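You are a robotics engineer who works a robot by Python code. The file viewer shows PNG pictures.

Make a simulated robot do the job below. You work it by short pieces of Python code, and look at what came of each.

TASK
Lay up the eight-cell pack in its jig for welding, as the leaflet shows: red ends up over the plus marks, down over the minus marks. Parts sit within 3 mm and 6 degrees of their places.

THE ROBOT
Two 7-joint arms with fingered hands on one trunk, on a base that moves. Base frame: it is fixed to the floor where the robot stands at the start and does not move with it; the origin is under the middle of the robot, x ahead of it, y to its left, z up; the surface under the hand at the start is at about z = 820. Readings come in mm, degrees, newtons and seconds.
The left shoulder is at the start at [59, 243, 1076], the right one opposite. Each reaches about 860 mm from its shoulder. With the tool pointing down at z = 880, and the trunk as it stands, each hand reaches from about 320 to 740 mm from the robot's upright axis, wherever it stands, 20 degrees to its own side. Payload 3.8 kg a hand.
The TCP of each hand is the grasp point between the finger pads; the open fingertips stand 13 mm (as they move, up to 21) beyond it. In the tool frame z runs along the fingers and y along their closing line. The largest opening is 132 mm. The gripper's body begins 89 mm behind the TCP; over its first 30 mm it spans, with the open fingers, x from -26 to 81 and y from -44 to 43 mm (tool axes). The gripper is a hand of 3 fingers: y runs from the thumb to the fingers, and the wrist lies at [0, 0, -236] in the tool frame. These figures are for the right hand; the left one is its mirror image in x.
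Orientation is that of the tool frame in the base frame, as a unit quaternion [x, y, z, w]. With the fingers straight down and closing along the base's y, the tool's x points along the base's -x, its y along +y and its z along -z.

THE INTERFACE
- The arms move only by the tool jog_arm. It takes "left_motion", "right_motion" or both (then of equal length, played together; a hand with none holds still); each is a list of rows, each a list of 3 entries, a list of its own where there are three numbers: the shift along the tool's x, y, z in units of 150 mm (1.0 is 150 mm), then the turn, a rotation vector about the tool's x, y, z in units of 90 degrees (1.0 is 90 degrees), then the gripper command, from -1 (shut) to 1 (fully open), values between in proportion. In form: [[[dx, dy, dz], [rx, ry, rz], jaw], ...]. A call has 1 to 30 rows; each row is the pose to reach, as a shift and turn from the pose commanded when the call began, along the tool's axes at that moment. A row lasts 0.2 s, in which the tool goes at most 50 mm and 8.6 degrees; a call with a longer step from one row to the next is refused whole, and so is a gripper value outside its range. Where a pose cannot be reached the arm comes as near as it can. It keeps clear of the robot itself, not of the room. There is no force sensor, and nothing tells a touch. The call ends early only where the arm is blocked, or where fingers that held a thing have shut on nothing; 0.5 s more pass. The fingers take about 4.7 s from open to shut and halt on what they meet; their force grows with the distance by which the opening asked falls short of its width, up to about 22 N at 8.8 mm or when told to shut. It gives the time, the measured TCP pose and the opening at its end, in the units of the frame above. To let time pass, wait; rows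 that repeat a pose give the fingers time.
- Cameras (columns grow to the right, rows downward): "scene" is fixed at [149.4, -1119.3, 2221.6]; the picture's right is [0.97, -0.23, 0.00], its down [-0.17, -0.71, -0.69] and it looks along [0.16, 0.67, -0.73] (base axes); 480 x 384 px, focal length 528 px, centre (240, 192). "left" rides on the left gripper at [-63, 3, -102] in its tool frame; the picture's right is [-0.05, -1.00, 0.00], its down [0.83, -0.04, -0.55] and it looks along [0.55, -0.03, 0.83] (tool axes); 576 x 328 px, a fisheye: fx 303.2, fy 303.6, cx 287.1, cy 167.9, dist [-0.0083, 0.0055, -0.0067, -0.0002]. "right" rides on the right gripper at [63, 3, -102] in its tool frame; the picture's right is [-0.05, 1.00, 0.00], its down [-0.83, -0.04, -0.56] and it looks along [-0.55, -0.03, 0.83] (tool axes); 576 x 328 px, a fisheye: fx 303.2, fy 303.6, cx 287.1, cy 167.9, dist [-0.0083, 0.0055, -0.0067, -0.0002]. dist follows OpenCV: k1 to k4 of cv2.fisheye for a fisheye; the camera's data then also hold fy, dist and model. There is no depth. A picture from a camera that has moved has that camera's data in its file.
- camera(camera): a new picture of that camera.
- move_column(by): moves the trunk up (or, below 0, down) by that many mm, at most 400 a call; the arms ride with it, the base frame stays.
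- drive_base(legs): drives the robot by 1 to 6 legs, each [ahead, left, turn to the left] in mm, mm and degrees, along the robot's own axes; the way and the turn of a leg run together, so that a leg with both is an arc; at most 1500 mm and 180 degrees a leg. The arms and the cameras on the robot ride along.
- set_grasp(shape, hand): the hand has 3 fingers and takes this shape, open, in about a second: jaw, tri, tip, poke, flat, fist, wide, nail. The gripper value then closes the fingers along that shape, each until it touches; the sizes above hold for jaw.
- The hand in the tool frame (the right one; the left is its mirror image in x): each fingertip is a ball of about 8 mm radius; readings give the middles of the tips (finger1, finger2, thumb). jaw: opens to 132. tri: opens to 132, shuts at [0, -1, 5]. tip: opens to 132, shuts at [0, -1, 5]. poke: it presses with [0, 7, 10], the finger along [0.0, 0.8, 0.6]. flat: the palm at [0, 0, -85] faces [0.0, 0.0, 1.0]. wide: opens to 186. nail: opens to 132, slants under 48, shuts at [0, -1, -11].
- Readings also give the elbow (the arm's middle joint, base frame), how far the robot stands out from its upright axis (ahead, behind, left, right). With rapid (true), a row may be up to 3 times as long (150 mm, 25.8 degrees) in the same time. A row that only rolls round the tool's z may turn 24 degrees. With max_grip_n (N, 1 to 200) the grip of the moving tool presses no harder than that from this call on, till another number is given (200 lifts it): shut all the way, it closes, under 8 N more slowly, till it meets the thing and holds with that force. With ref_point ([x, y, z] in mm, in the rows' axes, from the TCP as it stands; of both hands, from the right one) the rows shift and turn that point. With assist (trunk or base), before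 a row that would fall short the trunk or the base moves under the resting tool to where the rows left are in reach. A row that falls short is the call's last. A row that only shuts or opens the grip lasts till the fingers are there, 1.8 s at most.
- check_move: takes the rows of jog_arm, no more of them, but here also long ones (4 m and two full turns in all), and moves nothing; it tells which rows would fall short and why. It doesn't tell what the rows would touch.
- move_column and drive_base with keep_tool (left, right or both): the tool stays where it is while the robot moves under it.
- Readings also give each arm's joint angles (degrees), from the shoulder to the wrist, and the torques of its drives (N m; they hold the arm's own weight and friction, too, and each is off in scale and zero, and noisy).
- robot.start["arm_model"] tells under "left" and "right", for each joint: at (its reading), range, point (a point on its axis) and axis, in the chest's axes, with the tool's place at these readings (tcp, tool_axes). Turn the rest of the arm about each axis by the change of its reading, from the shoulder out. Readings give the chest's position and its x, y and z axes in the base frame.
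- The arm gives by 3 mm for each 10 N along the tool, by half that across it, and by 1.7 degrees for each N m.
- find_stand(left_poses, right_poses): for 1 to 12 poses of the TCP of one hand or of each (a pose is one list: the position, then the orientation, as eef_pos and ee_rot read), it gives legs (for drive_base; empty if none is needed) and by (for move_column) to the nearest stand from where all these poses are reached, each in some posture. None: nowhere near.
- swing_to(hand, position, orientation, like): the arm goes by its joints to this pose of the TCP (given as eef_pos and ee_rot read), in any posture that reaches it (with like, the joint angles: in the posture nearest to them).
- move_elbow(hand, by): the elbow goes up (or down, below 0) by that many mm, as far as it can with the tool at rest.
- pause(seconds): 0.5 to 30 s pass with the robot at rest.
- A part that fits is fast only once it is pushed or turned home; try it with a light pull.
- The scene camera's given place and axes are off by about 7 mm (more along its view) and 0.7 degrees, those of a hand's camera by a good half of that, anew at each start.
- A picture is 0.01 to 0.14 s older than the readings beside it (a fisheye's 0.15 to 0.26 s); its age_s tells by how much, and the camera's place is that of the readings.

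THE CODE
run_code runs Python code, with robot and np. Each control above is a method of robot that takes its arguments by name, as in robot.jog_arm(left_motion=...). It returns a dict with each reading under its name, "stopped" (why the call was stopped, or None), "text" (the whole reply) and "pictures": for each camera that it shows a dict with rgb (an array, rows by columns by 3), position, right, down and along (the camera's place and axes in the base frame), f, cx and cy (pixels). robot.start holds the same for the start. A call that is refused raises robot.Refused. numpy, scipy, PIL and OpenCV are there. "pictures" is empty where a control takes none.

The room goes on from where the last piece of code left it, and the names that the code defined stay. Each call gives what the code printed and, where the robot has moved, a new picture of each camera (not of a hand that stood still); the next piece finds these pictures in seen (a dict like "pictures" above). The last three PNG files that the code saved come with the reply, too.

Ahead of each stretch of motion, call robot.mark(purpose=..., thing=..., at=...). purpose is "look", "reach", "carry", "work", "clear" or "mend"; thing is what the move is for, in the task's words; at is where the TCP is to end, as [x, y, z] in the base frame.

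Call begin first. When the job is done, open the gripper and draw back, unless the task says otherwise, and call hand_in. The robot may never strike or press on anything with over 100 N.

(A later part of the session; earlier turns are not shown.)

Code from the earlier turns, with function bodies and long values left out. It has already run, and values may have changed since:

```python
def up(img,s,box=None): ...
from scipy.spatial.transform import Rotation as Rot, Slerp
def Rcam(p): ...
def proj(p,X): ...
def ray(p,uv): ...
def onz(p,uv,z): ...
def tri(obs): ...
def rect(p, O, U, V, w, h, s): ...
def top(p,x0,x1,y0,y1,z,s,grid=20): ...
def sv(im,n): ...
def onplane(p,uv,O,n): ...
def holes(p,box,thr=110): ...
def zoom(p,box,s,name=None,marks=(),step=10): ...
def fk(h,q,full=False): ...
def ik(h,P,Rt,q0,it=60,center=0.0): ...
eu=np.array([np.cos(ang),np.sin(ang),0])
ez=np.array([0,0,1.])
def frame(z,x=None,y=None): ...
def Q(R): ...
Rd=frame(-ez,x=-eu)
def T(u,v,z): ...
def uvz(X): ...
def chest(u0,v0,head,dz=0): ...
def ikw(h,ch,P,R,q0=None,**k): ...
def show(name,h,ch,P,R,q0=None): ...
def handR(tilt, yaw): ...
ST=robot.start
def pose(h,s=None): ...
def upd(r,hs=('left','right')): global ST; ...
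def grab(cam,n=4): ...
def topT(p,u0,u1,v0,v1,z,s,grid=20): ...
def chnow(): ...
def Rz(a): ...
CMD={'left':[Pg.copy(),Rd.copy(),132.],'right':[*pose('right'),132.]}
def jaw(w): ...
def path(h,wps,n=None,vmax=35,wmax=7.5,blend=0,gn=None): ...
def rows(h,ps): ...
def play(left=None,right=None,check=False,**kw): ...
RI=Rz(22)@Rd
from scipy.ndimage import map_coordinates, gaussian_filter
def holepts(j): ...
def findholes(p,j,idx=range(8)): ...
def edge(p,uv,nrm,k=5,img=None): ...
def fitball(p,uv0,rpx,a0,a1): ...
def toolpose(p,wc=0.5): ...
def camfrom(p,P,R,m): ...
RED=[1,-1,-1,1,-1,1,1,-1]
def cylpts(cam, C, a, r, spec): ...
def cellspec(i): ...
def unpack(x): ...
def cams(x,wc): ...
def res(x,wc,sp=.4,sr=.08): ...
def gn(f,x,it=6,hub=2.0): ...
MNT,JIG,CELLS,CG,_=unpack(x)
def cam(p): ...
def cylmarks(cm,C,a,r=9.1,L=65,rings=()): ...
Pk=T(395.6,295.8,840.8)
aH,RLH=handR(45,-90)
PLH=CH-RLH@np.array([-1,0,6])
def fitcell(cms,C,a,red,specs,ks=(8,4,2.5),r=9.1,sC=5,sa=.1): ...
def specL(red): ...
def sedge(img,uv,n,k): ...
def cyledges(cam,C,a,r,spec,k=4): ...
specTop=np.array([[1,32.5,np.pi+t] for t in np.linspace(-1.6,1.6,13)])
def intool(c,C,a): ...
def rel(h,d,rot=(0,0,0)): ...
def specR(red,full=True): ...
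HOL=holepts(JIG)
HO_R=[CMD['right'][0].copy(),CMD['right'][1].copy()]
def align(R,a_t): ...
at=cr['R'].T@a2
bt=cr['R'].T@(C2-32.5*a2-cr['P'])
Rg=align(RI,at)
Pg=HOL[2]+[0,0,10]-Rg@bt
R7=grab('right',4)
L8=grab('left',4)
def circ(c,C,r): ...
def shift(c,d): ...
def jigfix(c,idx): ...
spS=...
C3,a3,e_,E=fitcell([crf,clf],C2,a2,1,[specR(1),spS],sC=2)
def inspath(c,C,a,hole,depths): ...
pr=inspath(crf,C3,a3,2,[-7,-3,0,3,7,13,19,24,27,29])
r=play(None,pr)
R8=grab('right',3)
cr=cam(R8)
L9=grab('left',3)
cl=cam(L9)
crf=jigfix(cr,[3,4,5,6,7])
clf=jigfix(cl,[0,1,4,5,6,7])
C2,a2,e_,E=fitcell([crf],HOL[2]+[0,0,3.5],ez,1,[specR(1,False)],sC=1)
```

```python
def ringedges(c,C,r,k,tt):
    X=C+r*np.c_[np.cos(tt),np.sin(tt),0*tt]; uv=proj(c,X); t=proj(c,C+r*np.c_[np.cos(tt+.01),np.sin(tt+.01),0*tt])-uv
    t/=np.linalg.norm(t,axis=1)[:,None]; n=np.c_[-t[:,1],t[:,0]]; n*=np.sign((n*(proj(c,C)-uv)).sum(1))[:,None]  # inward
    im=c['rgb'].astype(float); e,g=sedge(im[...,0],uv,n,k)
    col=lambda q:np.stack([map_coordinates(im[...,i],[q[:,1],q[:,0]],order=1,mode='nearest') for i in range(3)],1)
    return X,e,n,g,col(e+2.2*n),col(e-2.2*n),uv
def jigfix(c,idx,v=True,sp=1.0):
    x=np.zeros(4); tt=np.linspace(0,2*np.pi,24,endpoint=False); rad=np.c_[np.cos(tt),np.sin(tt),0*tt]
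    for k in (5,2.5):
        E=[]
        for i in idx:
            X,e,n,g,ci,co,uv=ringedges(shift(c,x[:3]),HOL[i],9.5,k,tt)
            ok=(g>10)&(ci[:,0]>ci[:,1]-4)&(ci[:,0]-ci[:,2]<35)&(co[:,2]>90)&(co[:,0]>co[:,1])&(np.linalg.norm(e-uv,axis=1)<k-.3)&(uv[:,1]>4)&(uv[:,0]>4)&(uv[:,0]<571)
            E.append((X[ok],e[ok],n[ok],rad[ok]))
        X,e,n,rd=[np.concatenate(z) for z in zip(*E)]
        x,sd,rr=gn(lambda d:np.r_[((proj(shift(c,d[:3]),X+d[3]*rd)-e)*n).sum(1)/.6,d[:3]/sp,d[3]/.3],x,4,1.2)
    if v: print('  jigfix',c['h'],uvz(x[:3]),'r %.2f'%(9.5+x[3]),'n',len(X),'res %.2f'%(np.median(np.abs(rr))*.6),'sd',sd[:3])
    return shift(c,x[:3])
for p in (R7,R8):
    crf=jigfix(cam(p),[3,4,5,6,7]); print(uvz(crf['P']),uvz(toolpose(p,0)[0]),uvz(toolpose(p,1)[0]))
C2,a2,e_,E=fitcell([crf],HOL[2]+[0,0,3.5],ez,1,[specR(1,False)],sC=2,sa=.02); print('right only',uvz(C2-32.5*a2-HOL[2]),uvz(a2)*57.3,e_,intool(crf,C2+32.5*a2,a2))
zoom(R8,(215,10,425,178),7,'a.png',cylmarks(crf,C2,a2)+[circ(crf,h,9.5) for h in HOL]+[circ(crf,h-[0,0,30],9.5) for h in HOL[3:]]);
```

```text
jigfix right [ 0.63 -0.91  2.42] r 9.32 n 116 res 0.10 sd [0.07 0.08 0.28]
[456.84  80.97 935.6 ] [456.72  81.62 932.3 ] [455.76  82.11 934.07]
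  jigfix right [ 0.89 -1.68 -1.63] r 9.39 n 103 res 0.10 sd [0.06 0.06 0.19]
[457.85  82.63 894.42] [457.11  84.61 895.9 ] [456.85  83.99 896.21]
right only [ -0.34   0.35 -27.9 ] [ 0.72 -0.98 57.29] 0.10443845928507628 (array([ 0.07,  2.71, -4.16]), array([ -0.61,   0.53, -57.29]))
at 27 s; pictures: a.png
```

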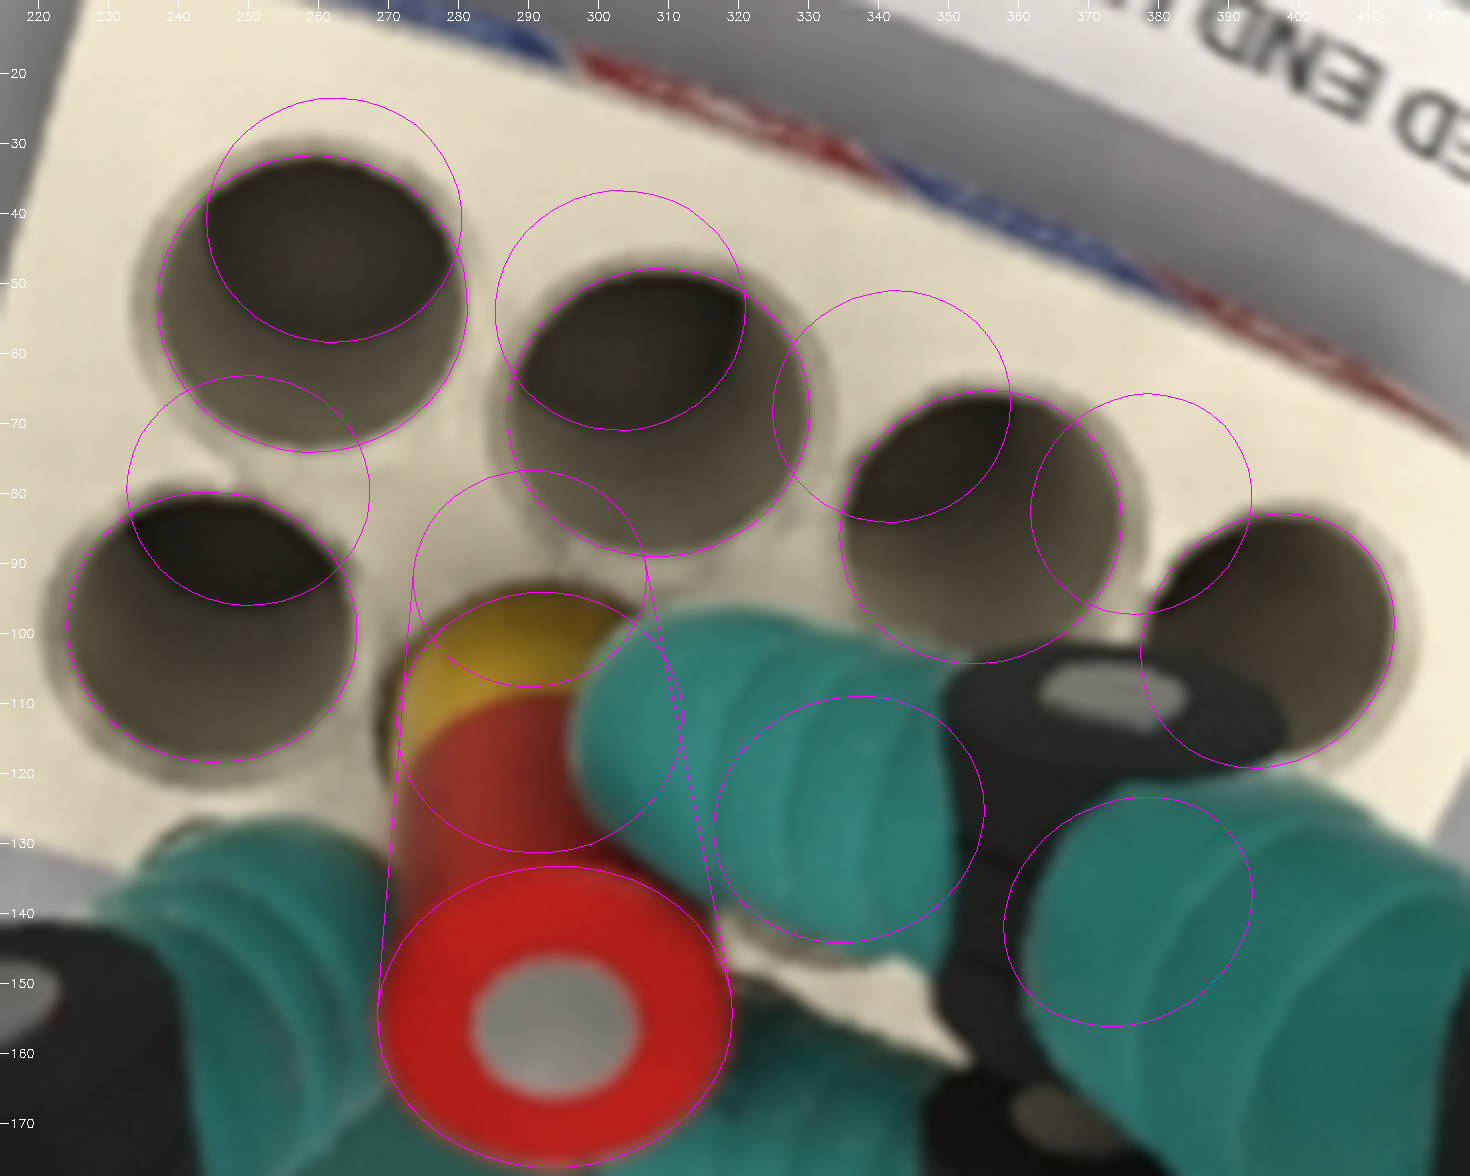

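```python
def pickpos(i,z=842): return T(CELLS[i][0]-1,CELLS[i][1],z)
PRE=[HO_R[0]-28*HO_R[1][:,2],HO_R[1]]
P_,R_,_=CMD['right']; CMD['right'][2]=22
robot.mark(purpose='clear',thing='first plus cell',at=(P_+[0,0,30]).tolist())
r=play(None,[[P_,R_,22]])
pl=path('left',[(pickpos(6,885),Rd,27)]); pr=path('right',[(P_+[0,0,45],R_,22),(*PRE,22)],n=len(pl),blend=.8,vmax=20)
robot.mark(purpose='reach',thing='second plus cell',at=pickpos(6).tolist())
r=play(pl,pr)
def lookpick(i,name='a.png'):
    p=grab('left',3); c=camfrom(p,*CMD['left'][:2],MNT['left']); C=T(*CELLS[i],835.5)
    sp=np.array([[0,s,t] for s in (-18,-12,-6,0,6,12,18) for t in (-1,1)]+[[1,RED[i]*11,t] for t in np.linspace(-1,1,7)]+[[1,-32.5,t] for t in np.linspace(-1,1,7)],float)
    C_,a_,e_,E=fitcell([c],C,eu,RED[i],[sp],sC=1.5,sa=.004); print('cell',i,uvz(C_),'d',uvz(C_-C),uvz(a_)*57.3,'res %.2f'%e_,len(E[0][0]))
    zoom(p,(150,20,430,220),3,name,cylmarks(c,C_,a_)); return C_,a_
Cp,ap=lookpick(6)
```

```text
t 28.2 stopped None
  right uvz [456.87  83.12 893.5 ] w 23.1 q [112.8, 45.8, -72.3, 102.5, 95.3, -89.8, -30.0]
   off [-0.01 -1.21  0.34] [-0.2  -0.19 -0.2 ] tips [[12.9, 20.0, 5.1], [-12.1, 19.6, 4.9], [-0.1, -19.7, 4.0]]
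t 31.8 stopped None
  left uvz [493.05 338.64 884.3 ] w 26.6 q [110.7, 75.2, -79.7, 106.6, -81.0, 84.2, -34.4]
  right uvz [457.96 166.42 999.1 ] w 23.1 q [101.9, 54.0, -52.9, 109.2, 102.7, -62.3, -35.0]
   off [-0.17  1.   -0.7 ] [-0.11  0.01  0.08] tips [[-12.1, 20.9, 5.2], [11.4, 20.4, 5.4], [0.3, -21.3, 4.3]]
   off [ 2.14 -0.62 -0.15] [-0.08  0.16 -0.04] tips [[12.2, 18.9, 5.7], [-12.1, 19.6, 4.9], [-0.1, -19.7, 4.0]]
cell 6 [493.34 337.87 834.48] d [-0.88  0.23 -1.02] [57.3   0.1   0.22] res 0.20 28
at 32 s; pictures: scene, right, left, a.png
```

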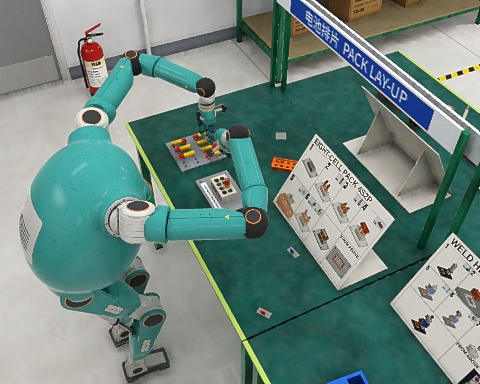

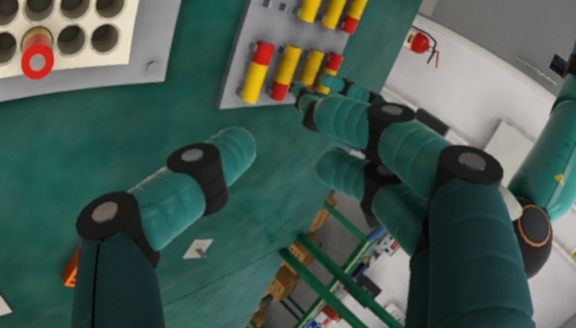

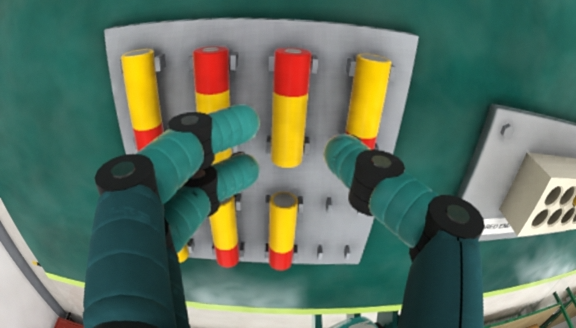

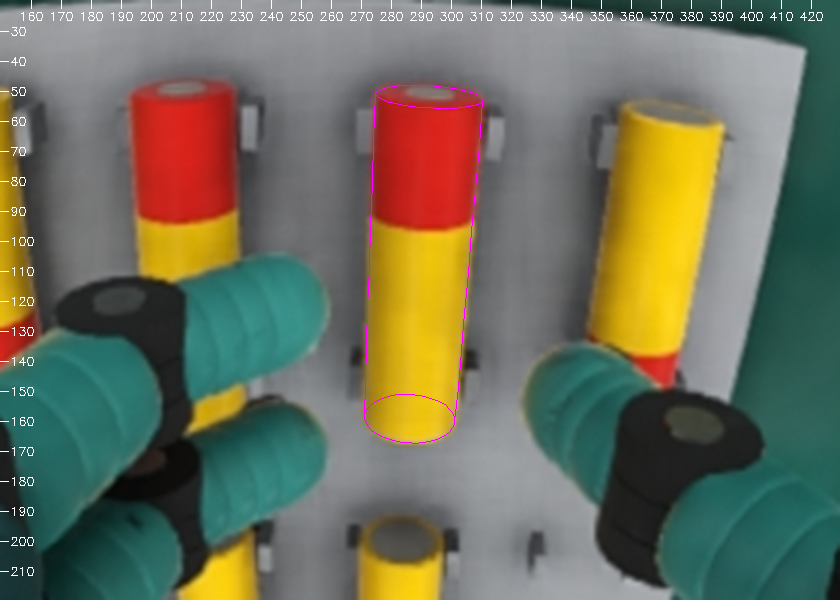

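```python
def camC(p): return camfrom(p,*CMD[p['h']][:2],MNT[p['h']])
def pick(Cp,name):
    Pk=Cp-0.7*eu; Pk[2]=(Cp[2]+835.3)/2+6.5
    robot.mark(purpose='reach',thing=name,at=Pk.tolist())
    r=play(path('left',[(Pk,Rd,CMD['left'][2])],n=5)+[[Pk,Rd,0]]); assert not r['stopped'] and 13<r['left_grip_width']<19
    robot.mark(purpose='carry',thing=name,at=PLH.tolist())
    r=play(path('left',[(Pk+[0,0,45],Rd,0),(PLH,RLH,0)],blend=1.0,vmax=22)); assert not r['stopped']
def lookho(red,name='a.png'):
    pl_=grab('left',3);pr_=grab('right',3);cl=cam(pl_);cr=cam(pr_)
    C_,a_,e_,E=fitcell([cl],cl['P']+cl['R']@[-.5,-1,6],-cl['R'][:,0],red,[specL(red)],sC=3); print('res %.2f'%e_,'in left',intool(cl,C_,a_),'top in right',intool(cr,C_+32.5*a_,a_))
    C2,a2,e_,E=fitcell([cr],C_,a_,red,[specTop],sC=1,sa=.001); t,a=intool(cr,C2+32.5*a2,a2); print('res %.2f'%e_,'top in right',t,a)
    sv(np.hstack([zoom(pl_,(220,30,380,240),3,None,cylmarks(cl,C_,a_)),zoom(pr_,(220,30,380,240),3,None,cylmarks(cr,C2,a2))]),name)
    return t,a
pick(Cp,'second plus cell'); tt_,aa_=lookho(1)
```

```text
t 34.4 stopped None
  left uvz [491.59 337.64 841.4 ] w 15.9 q [106.3, 73.9, -81.1, 107.2, -85.3, 80.0, -33.5]
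   off [-1.05 -0.23  0.01] [ 0.    0.   -0.16] tips [[-11.9, 14.8, 4.5], [11.7, 15.4, 4.6], [0.6, -16.3, 3.7]]
t 38.5 stopped None
  left uvz [454.98 208.16 963.9 ] w 14.9 q [93.7, 82.0, -58.4, 114.8, -54.9, 56.3, -132.8]
   off [-0.02 -1.79  0.36] [-0.02  0.1  -0.05] tips [[-11.9, 14.8, 4.5], [12.4, 14.2, 4.7], [0.6, -16.3, 3.7]]
res 0.11 in left (array([-1.79, -0.96,  5.39]), array([-57.28,   0.44,  -1.62])) top in right (array([ 2.13,  2.09, 20.68]), array([ -0.93,   0.67, -57.29]))
res 0.10 top in right [ 1.6   0.66 20.82] [ -0.93   0.67 -57.29]
at 38 s; pictures: scene, left, a.png
```

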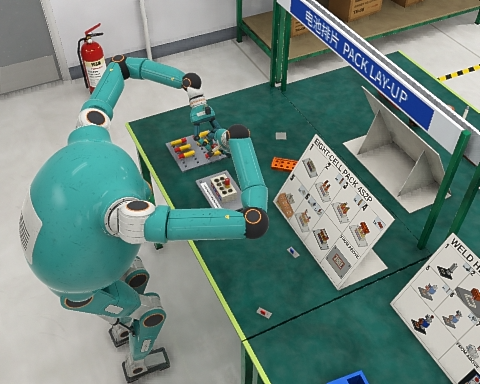

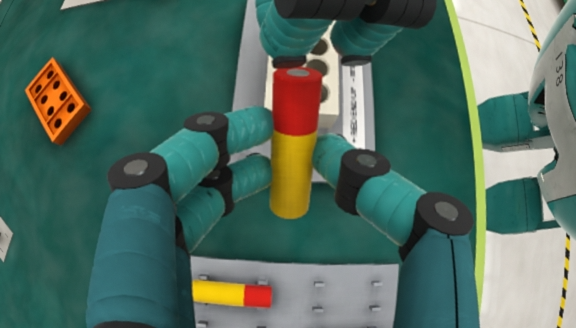

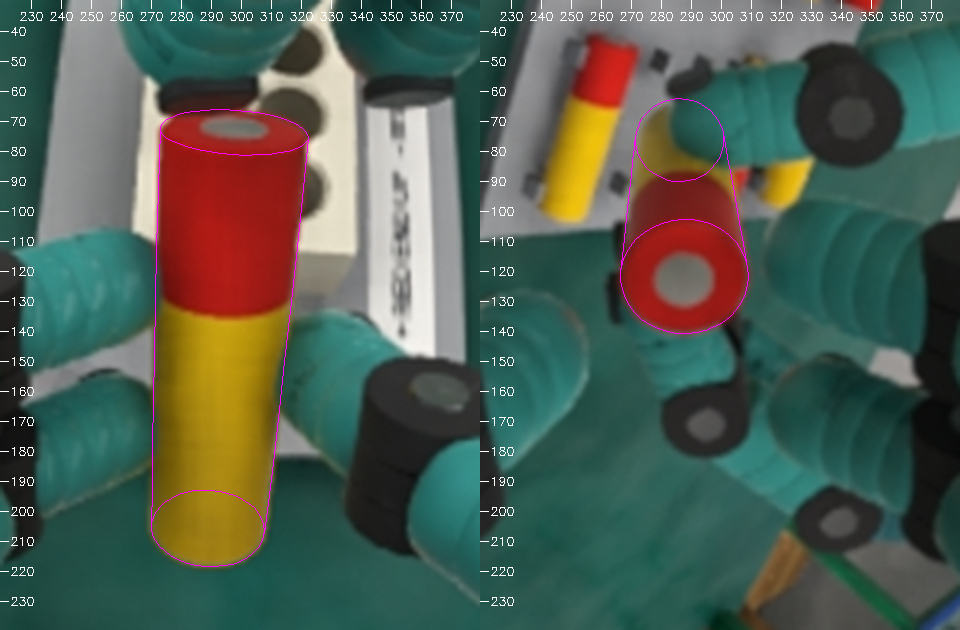

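```python
def take(t,name,red,depth=3.0):
    P_,R_=rel('right',[t[0]+0.0,t[1]-2.8,t[2]+depth])
    robot.mark(purpose='reach',thing=name,at=P_.tolist())
    r=play(None,path('right',[(P_,R_,CMD['right'][2])],n=4)+[[P_,R_,0]]); assert not r['stopped']
    p=grab('right',3);c=cam(p); a=-c['R'][:,2]; C=c['P']+c['R']@[0,2.8,-depth]-32.5*a
    C,a,e_,E=fitcell([c],C,a,red,[specR(red,False)] if red>0 else [specTop],sC=1,sa=.02); print('res %.2f'%e_,'top in right',intool(c,C+32.5*a,a))
    zoom(p,(200,40,400,240),3,'a.png',cylmarks(c,C,a)); return r['right_grip_width'],intool(c,C+32.5*a,a)[0]
take(tt_,'second plus cell',1)
HO_R=[CMD['right'][0].copy(),CMD['right'][1].copy()]; PRE=[HO_R[0]-32*HO_R[1][:,2],HO_R[1]]
```

```text
t 40.6 stopped None
  right uvz [456.05 182.56 980.8 ] w 10.1 q [101.0, 51.5, -54.8, 108.9, 99.5, -60.6, -33.8]
   off [0.84 0.65 0.34] [-0.08  0.16 -0.04] tips [[11.4, 11.9, 4.9], [-12.1, 14.4, 5.1], [-0.3, -12.0, 4.6]]
res 0.11 top in right (array([-0.44,  2.54, -1.83]), array([  0.16,   0.1 , -57.3 ]))
at 41 s; pictures: scene, right, a.png
```

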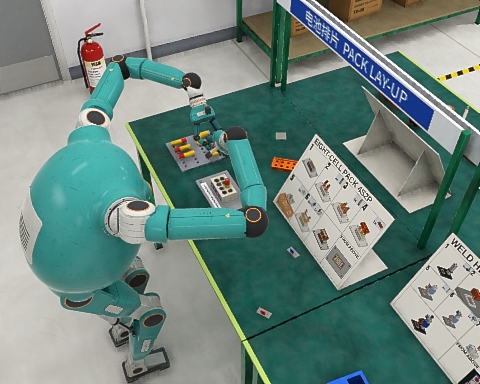

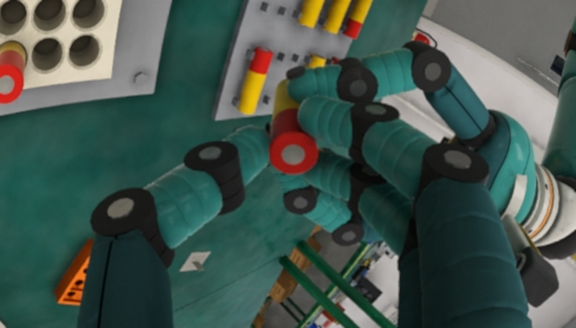

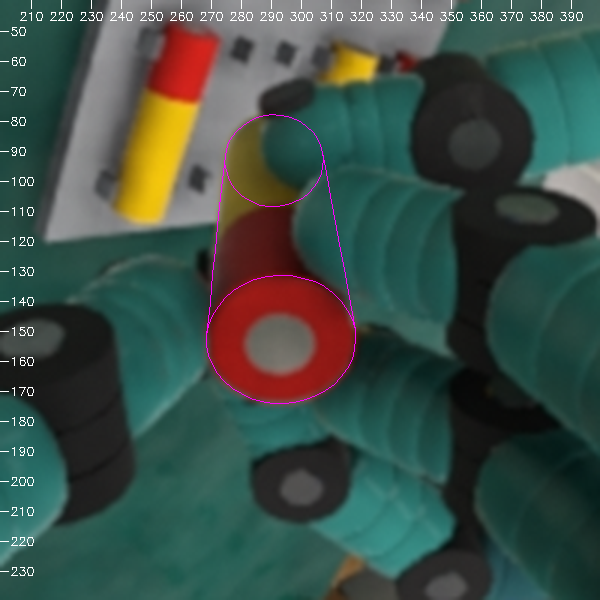

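```python
OFFR=T(0.4,-1.5,1.5)
def carry(hole,nxt,name,Rg=None,h=10):
    Rg=RI if Rg is None else Rg
    Rg=align(Rg,np.array([-.003,.02,-1])); Pg=HOL[hole]+[0,0,h]-Rg@np.array([0,1.3,62.3])-OFFR
    CMD['left'][2]=27; back=PLH-38*RLH[:,2]
    robot.mark(purpose='clear',thing=name,at=back.tolist())
    r=play([[PLH,RLH,27]]); assert r['left_grip_width']>23
    pl=path('left',[(back,RLH,27),nxt],blend=.8,vmax=24)
    pr=[list(CMD['right'])]*2+path('right',[(Pg+[0,0,52-h],Rg,0),(Pg,Rg,0)],blend=.7,vmax=16,n=min(len(pl)-2,15))
    robot.mark(purpose='carry',thing=name,at=Pg.tolist())
    r=play(pl,pr); assert not r['stopped']
def lookins(hole,red,idx,name='b.png'):
    p=grab('right',4); c=jigfix(shift(camC(p),OFFR),idx); a=-c['R'][:,2]; C=c['P']+c['R']@[0,2,30]
    C,a,e_,E=fitcell([c],C,a,red,[specR(red)],sC=1); print('foot',uvz(C-32.5*a-HOL[hole]),'lean',uvz(a)*57.3,'res %.2f'%e_,len(E[0][0]),intool(c,C+32.5*a,a))
    zoom(p,(180,10,420,190),5,name,cylmarks(c,C,a)+[circ(c,h,9.5) for h in HOL]); return c,C,a
carry(6,(pickpos(5,885),Rd,27),'second plus cell')
Cp,ap=lookpick(5); ci,Ci,ai=lookins(6,1,[3,4,5,7])
```

```text
t 41.8 stopped None
  left uvz [454.06 209.91 964.  ] w 26.6 q [93.7, 82.1, -58.4, 114.7, -54.9, 56.4, -132.9]
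   off [-0.94 -0.04  0.46] [0.06 0.08 0.13] tips [[-11.5, 20.9, 4.9], [11.5, 21.3, 5.5], [-0.5, -21.7, 4.1]]
t 45.7 stopped None
  left uvz [494.88 380.71 884.7 ] w 27.4 q [106.2, 79.9, -76.4, 105.9, -82.1, 85.2, -40.0]
  right uvz [434.19  84.47 931.2 ] w 10.0 q [116.7, 46.8, -70.2, 106.0, 99.7, -92.9, -26.2]
   off [ 1.46  0.82 -0.3 ] [ 0.23 -0.03  0.19] tips [[-11.8, 22.0, 4.6], [11.5, 21.3, 5.5], [-0.5, -21.7, 4.1]]
   off [ 0.09 -0.47 -1.13] [-0.12  0.04  0.04] tips [[11.4, 11.9, 4.9], [-12.1, 12.8, 4.5], [-0.3, -12.0, 4.6]]
cell 5 [492.7  378.3  835.22] d [-1.72 -1.58 -0.28] [57.3  -0.06  0.25] res 0.20 28
  jigfix right [ 0.33  0.05 -1.8 ] r 9.39 n 61 res 0.19 sd [0.18 0.1  0.48]
foot [0.73 0.21 7.59] lean [-0.1   0.52 57.3 ] res 0.10 38 (array([-0.75,  3.17, -2.06]), array([ -0.28,   1.67, -57.28]))
at 46 s; pictures: scene, right, left, a.png, b.png
```

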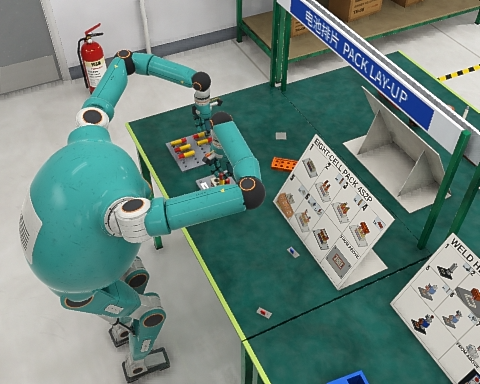

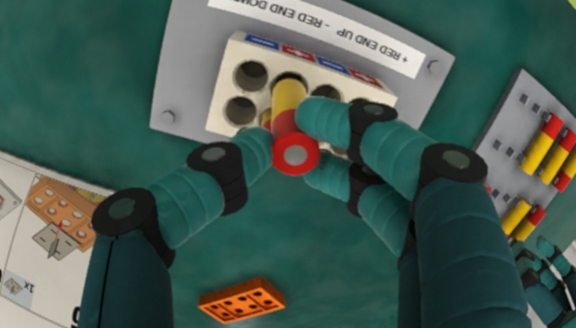

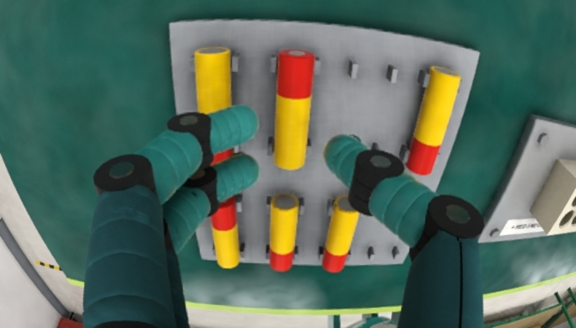

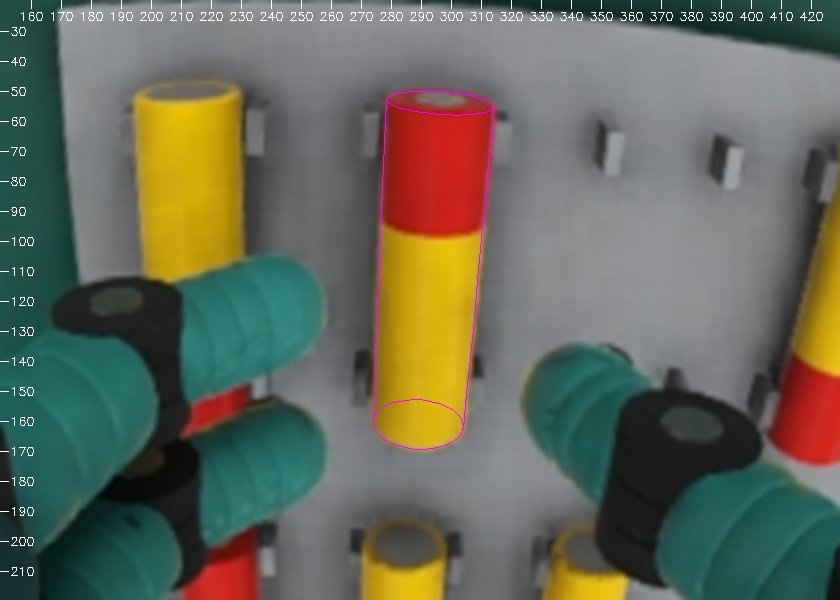

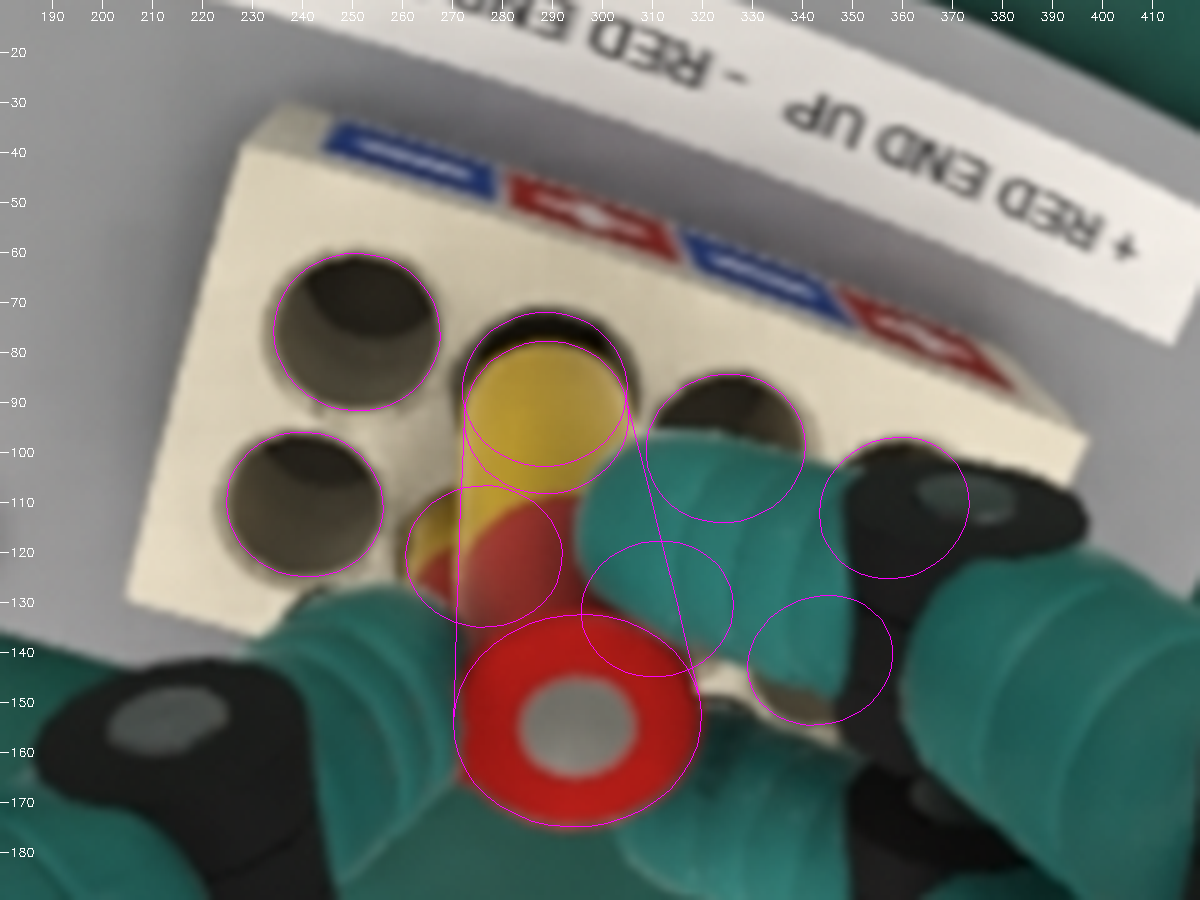

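```python
def insert(hole,red,name,depth,Cp=None,idx=()):
    global Pk
    ds=[d for d in (-5,-2,1,4,9,15,21,26) if d<depth-1.5]+[depth]
    pr=inspath(ci,Ci,ai,hole,ds); pl=None
    if Cp is not None:
        Pk=Cp-0.7*eu; Pk[2]=(Cp[2]+835.3)/2+6.5; pl=path('left',[(Pk,Rd,CMD['left'][2])],n=len(pr))
    robot.mark(purpose='carry',thing=name,at=pr[-1][0].tolist())
    o=ci['P']-CMD['right'][0]; t0=np.array(ST['right_joint torques'])
    r=play(pl,pr); print('dtorque',np.array(r['right_joint torques'])-t0)
    p=grab('right',3); c=shift(camC(p),o)
    if idx: c=jigfix(c,idx)
    C,a,e_,E=fitcell([c],c['P']+c['R']@[0,2.8,-2.5]-32.5*ez,ez,red,[specR(red,False) if red>0 else specTop],sC=1.5,sa=.01); print('foot',uvz(C-32.5*a-HOL[hole]),'res %.2f'%e_,intool(c,C+32.5*a,a))
    zoom(p,(180,10,420,190),4,'a.png',cylmarks(c,C,a)+[circ(c,h,9.5) for h in HOL])
insert(6,1,'second plus cell',28.5,Cp,[3,7,5])
```

```text
t 47.8 stopped None
  left uvz [492.14 377.75 843.8 ] w 27.4 q [103.8, 78.7, -80.0, 106.5, -85.1, 79.8, -39.1]
  right uvz [435.08  81.69 896.7 ] w 10.1 q [113.9, 47.0, -72.8, 108.0, 96.2, -89.1, -25.6]
   off [ 0.14 -0.55  2.04] [ 0.11 -0.01  0.08] tips [[-12.3, 20.8, 4.8], [11.5, 21.3, 5.5], [-0.5, -21.7, 4.1]]
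   off [ 1.62 -2.46  0.48] [-0.16 -0.37  0.14] tips [[11.4, 11.9, 4.9], [-12.1, 12.8, 4.5], [-0.3, -12.1, 3.4]]
dtorque [ 0.21  0.71 -0.41  0.02  0.1  -0.23 -0.07]
  jigfix right [-0.32 -0.5   1.55] r 9.37 n 30 res 0.17 sd [0.32 0.12 0.74]
foot [ -0.05  -0.21 -27.48] res 0.17 (array([-1.14,  3.19, -1.53]), array([ -0.31,   1.55, -57.28]))
at 48 s; pictures: scene, right, left, a.png
```

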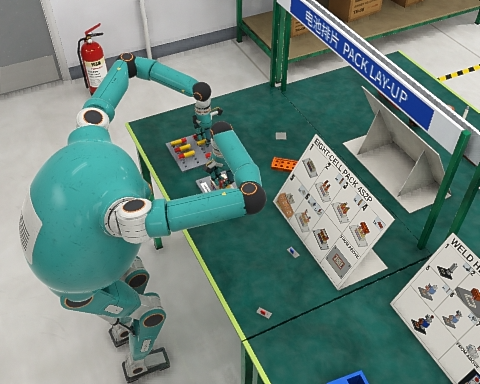

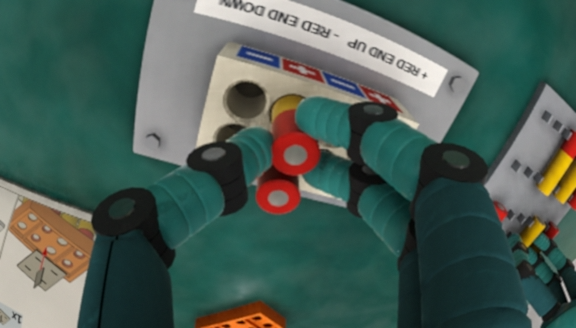

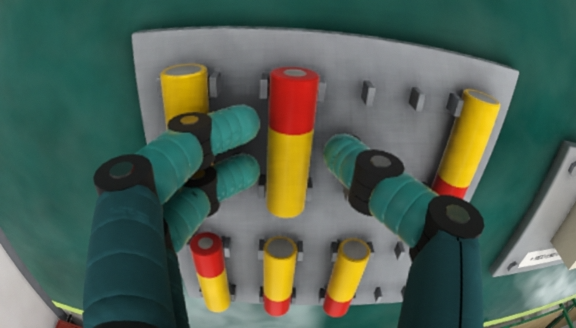

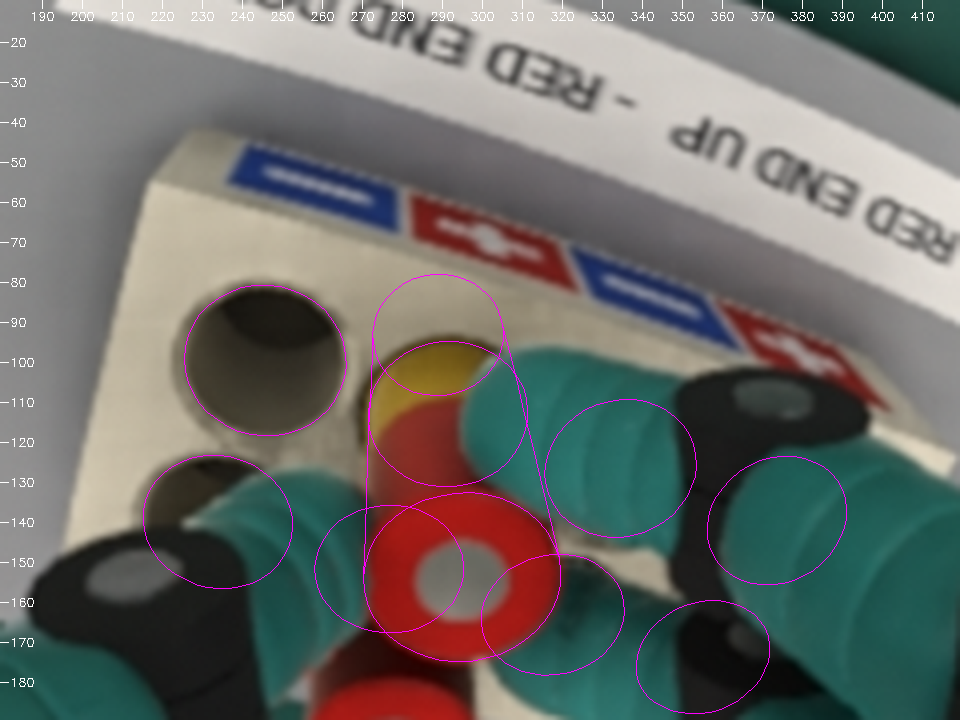

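```python
def swap(name,red):
    P_,R_,_=CMD['right']
    robot.mark(purpose='reach',thing=name,at=Pk.tolist())
    r=play([[Pk,Rd,0]],[[P_,R_,22]]); assert not r['stopped'] and 13<r['left_grip_width']<19 and r['right_grip_width']>19
    pl=path('left',[(Pk+[0,0,45],Rd,0),(PLH,RLH,0)],blend=1.0,vmax=22)
    pr=path('right',[(np.r_[P_[:2],945],R_,22),(*PRE,22)],n=len(pl)-2,blend=.8,vmax=20)
    robot.mark(purpose='carry',thing=name,at=PLH.tolist())
    r=play(pl,pr); assert not r['stopped']
    return lookho(red)
tt_,aa_=swap('third plus cell',1)
```

```text
t 49.1 stopped None
  left uvz [493.19 378.74 842.9 ] w 14.9 q [103.7, 78.8, -80.0, 106.5, -85.0, 79.8, -39.2]
  right uvz [435.18  81.67 896.5 ] w 21.7 q [113.9, 47.0, -72.8, 108.0, 96.2, -89.2, -25.6]
   off [1.19 0.44 1.14] [ 0.11 -0.01  0.08] tips [[-11.5, 14.8, 5.4], [12.4, 15.2, 5.0], [-0.2, -15.2, 4.0]]
   off [ 1.71 -2.48  0.28] [-0.16 -0.25  0.04] tips [[12.7, 18.8, 4.9], [-12.5, 18.8, 5.6], [0.6, -19.8, 4.9]]
t 53.0 stopped None
  left uvz [454.2  211.42 962.7 ] w 14.2 q [92.6, 82.2, -57.5, 114.9, -55.1, 56.2, -133.1]
  right uvz [ 455.45  158.68 1003.3 ] w 22.0 q [101.4, 55.3, -52.4, 110.0, 103.5, -62.4, -35.8]
   off [-0.8   1.47 -0.84] [-0.16 -0.23  0.18] tips [[-12.2, 15.7, 4.9], [12.4, 15.2, 5.0], [-0.2, -15.2, 4.0]]
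   off [ 0.35 -0.78  0.03] [ 0.04 -0.08  0.25] tips [[12.7, 18.8, 4.9], [-12.5, 18.8, 5.6], [0.6, -19.8, 4.9]]
res 0.17 in left (array([-1.31,  0.18,  5.22]), array([-57.3 ,  -0.03,  -0.75])) top in right (array([-0.95,  4.74, 31.65]), array([ -0.28,   0.42, -57.3 ]))
res 0.09 top in right [-2.54  2.8  31.44] [ -0.28   0.42 -57.3 ]
at 53 s; pictures: scene, right, left, a.png
```

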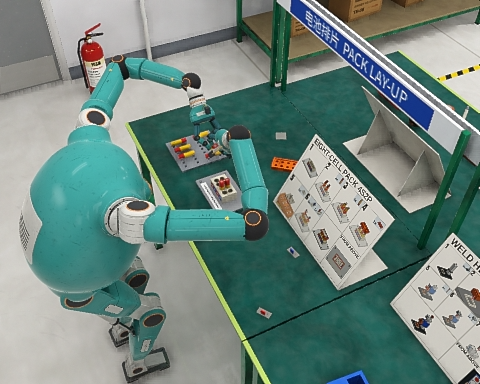

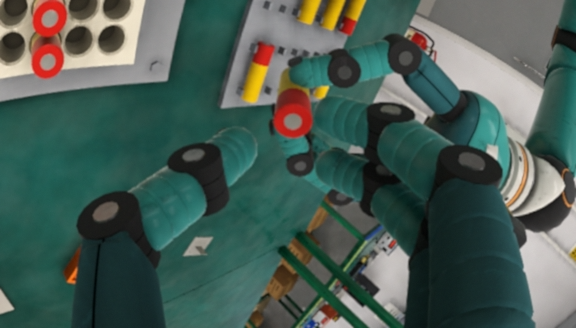

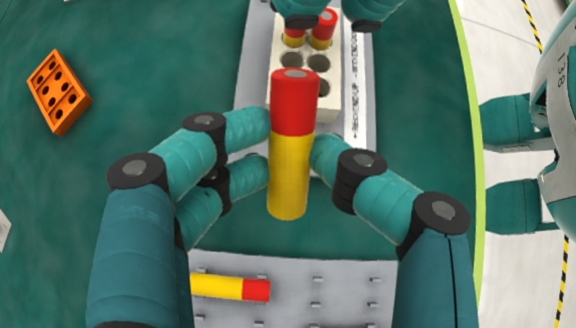

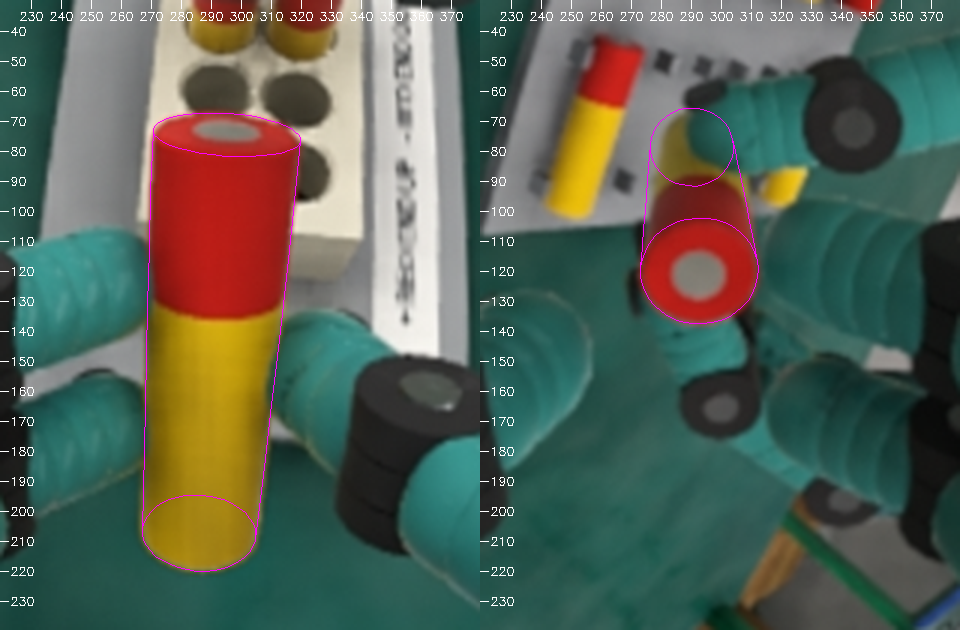

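```python
w,t=take(tt_,'third plus cell',1)
assert 8<w<12.5 and abs(t[0])<2 and -6<t[2]<0
carry(0,(pickpos(0,885),Rd,27),'third plus cell')
Cp,ap=lookpick(0); ci,Ci,ai=lookins(0,1,[1,3,4,5,7])
```

```text
t 55.4 stopped None
  right uvz [458.03 184.05 979.8 ] w 9.6 q [100.9, 51.0, -54.9, 108.2, 99.3, -60.4, -34.5]
   off [ 0.46 -0.24  0.41] [-0.07 -0.09  0.25] tips [[12.0, 14.2, 4.6], [-12.5, 12.1, 4.5], [-0.3, -13.3, 3.9]]
res 0.11 top in right (array([ 0.75,  2.44, -2.92]), array([ -0.09,  -0.15, -57.3 ]))
t 56.6 stopped None
  left uvz [454.41 211.89 962.6 ] w 26.0 q [92.6, 82.2, -57.6, 114.9, -55.1, 56.2, -133.0]
   off [-0.59  1.94 -0.94] [-0.14 -0.02  0.27] tips [[-11.7, 20.6, 5.0], [11.9, 21.2, 5.7], [-0.1, -23.0, 3.2]]
t 60.5 stopped None
  left uvz [396.43 422.36 885.4 ] w 26.0 q [97.9, 98.3, -70.0, 126.3, -80.2, 81.8, -38.7]
  right uvz [456.8  129.43 932.5 ] w 9.6 q [119.7, 38.8, -72.2, 95.1, 99.2, -92.5, -28.7]
   off [-0.71 -0.33  0.4 ] [-0.24 -0.09 -0.27] tips [[-11.7, 20.6, 5.0], [11.9, 21.2, 5.7], [-0.1, -23.0, 3.2]]
   off [-0.14 -0.64  0.17] [-0.11 -0.08  0.  ] tips [[11.3, 13.3, 5.4], [-12.5, 12.1, 4.5], [-0.3, -13.3, 3.9]]
cell 0 [396.72 422.88 834.89] d [-1.41  0.19 -0.61] [57.3  -0.05  0.2 ] res 0.19 28
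  jigfix right [ 0.29  0.11 -2.62] r 9.34 n 102 res 0.10 sd [0.08 0.05 0.27]
foot [0.4  0.21 7.22] lean [-0.68 -0.44 57.29] res 0.09 40 (array([ 0.57,  2.47, -2.53]), array([  0.62,   0.99, -57.29]))
at 60 s; pictures: scene, right, left, a.png, b.png
```

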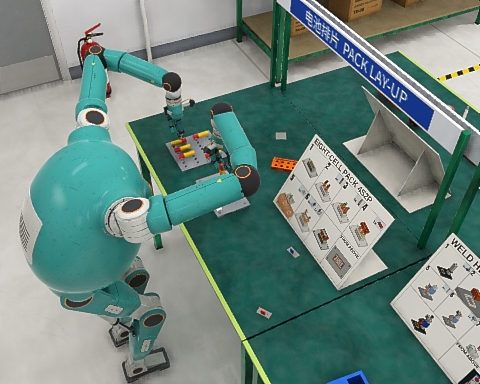

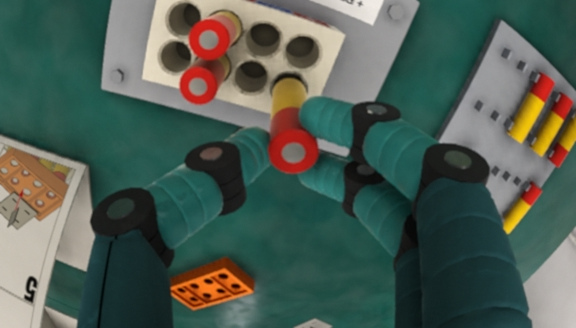

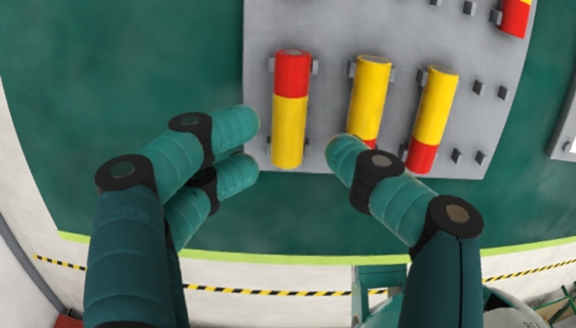

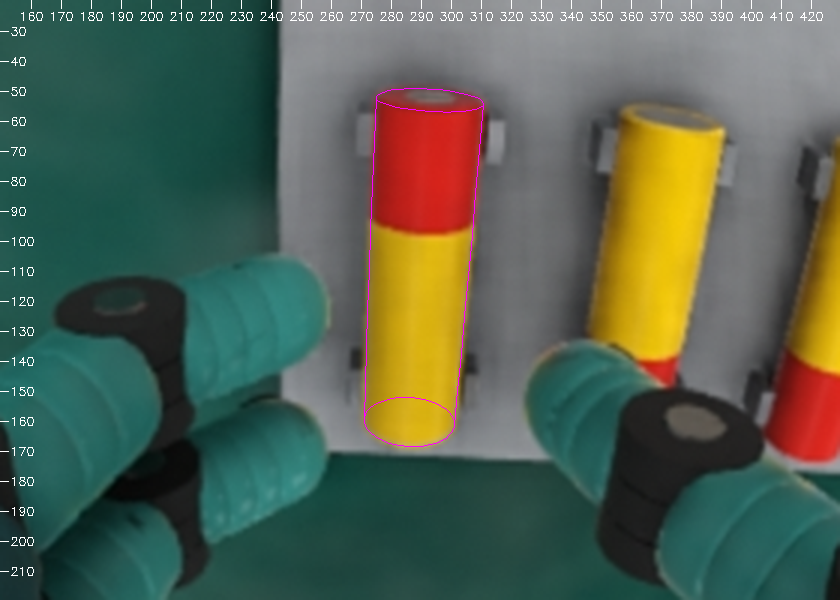

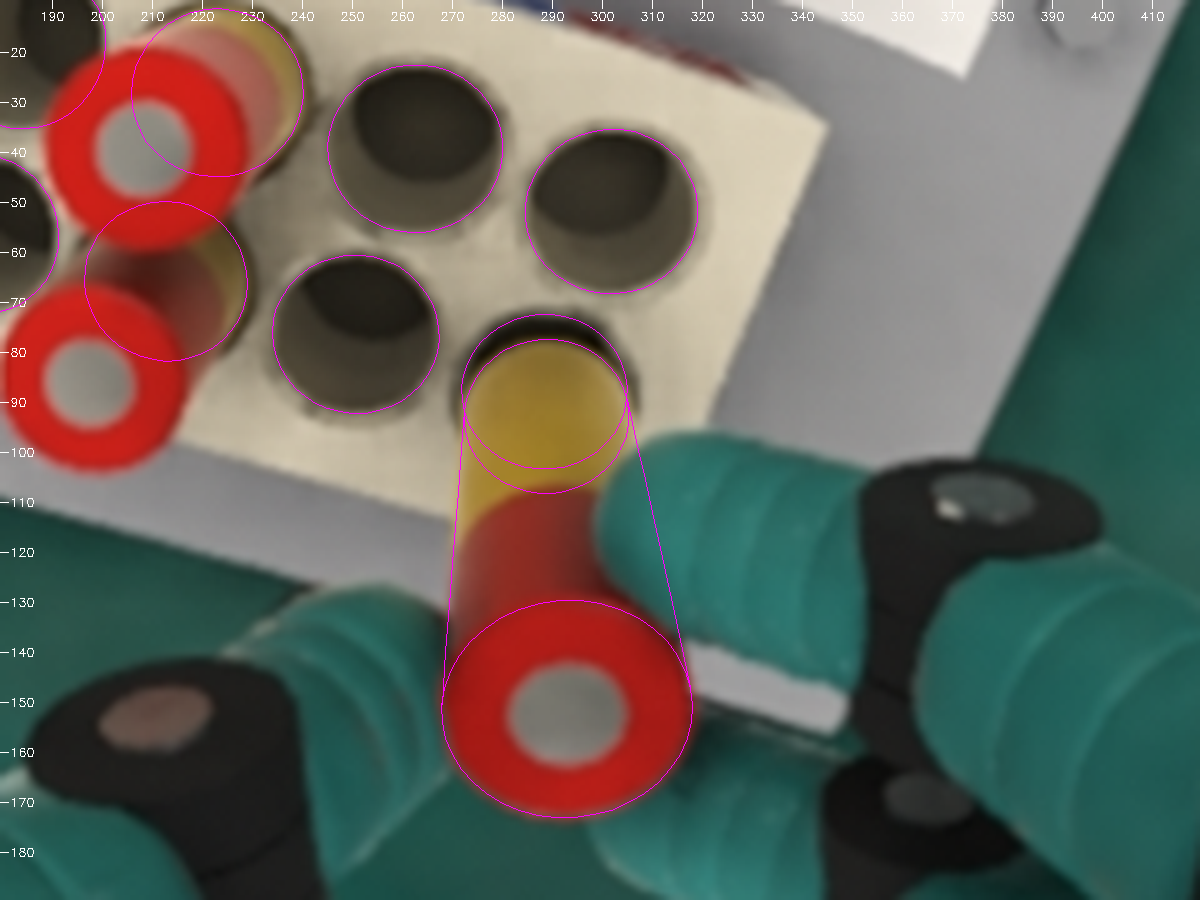

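```python
OFFR=T(0.7,-1.4,-0.3)
insert(0,1,'third plus cell',29,Cp,[1,4,5])
```

```text
t 62.5 stopped None
  left uvz [395.78 423.12 843.  ] w 26.7 q [92.9, 96.6, -72.1, 126.8, -85.9, 76.7, -37.4]
  right uvz [456.93 128.68 896.2 ] w 9.6 q [117.3, 37.9, -75.0, 95.3, 97.1, -89.7, -28.7]
   off [-0.24  0.24  1.41] [-0.14 -0.21 -0.27] tips [[-11.7, 20.6, 5.0], [12.7, 21.5, 4.3], [-0.1, -23.0, 3.2]]
   off [-0.35 -1.66  0.08] [0.04 0.03 0.16] tips [[11.3, 13.3, 5.4], [-12.5, 12.1, 4.5], [-0.3, -13.3, 3.9]]
dtorque [-0.11 -0.86 -0.18  0.67 -0.15 -0.07 -0.03]
  jigfix right [-0.56 -0.52  2.09] r 9.34 n 55 res 0.08 sd [0.12 0.07 0.44]
foot [ -0.31  -0.33 -27.28] res 0.09 (array([ 0.32,  2.49, -2.16]), array([  0.66,   0.94, -57.29]))
at 63 s; pictures: scene, right, left, a.png
```

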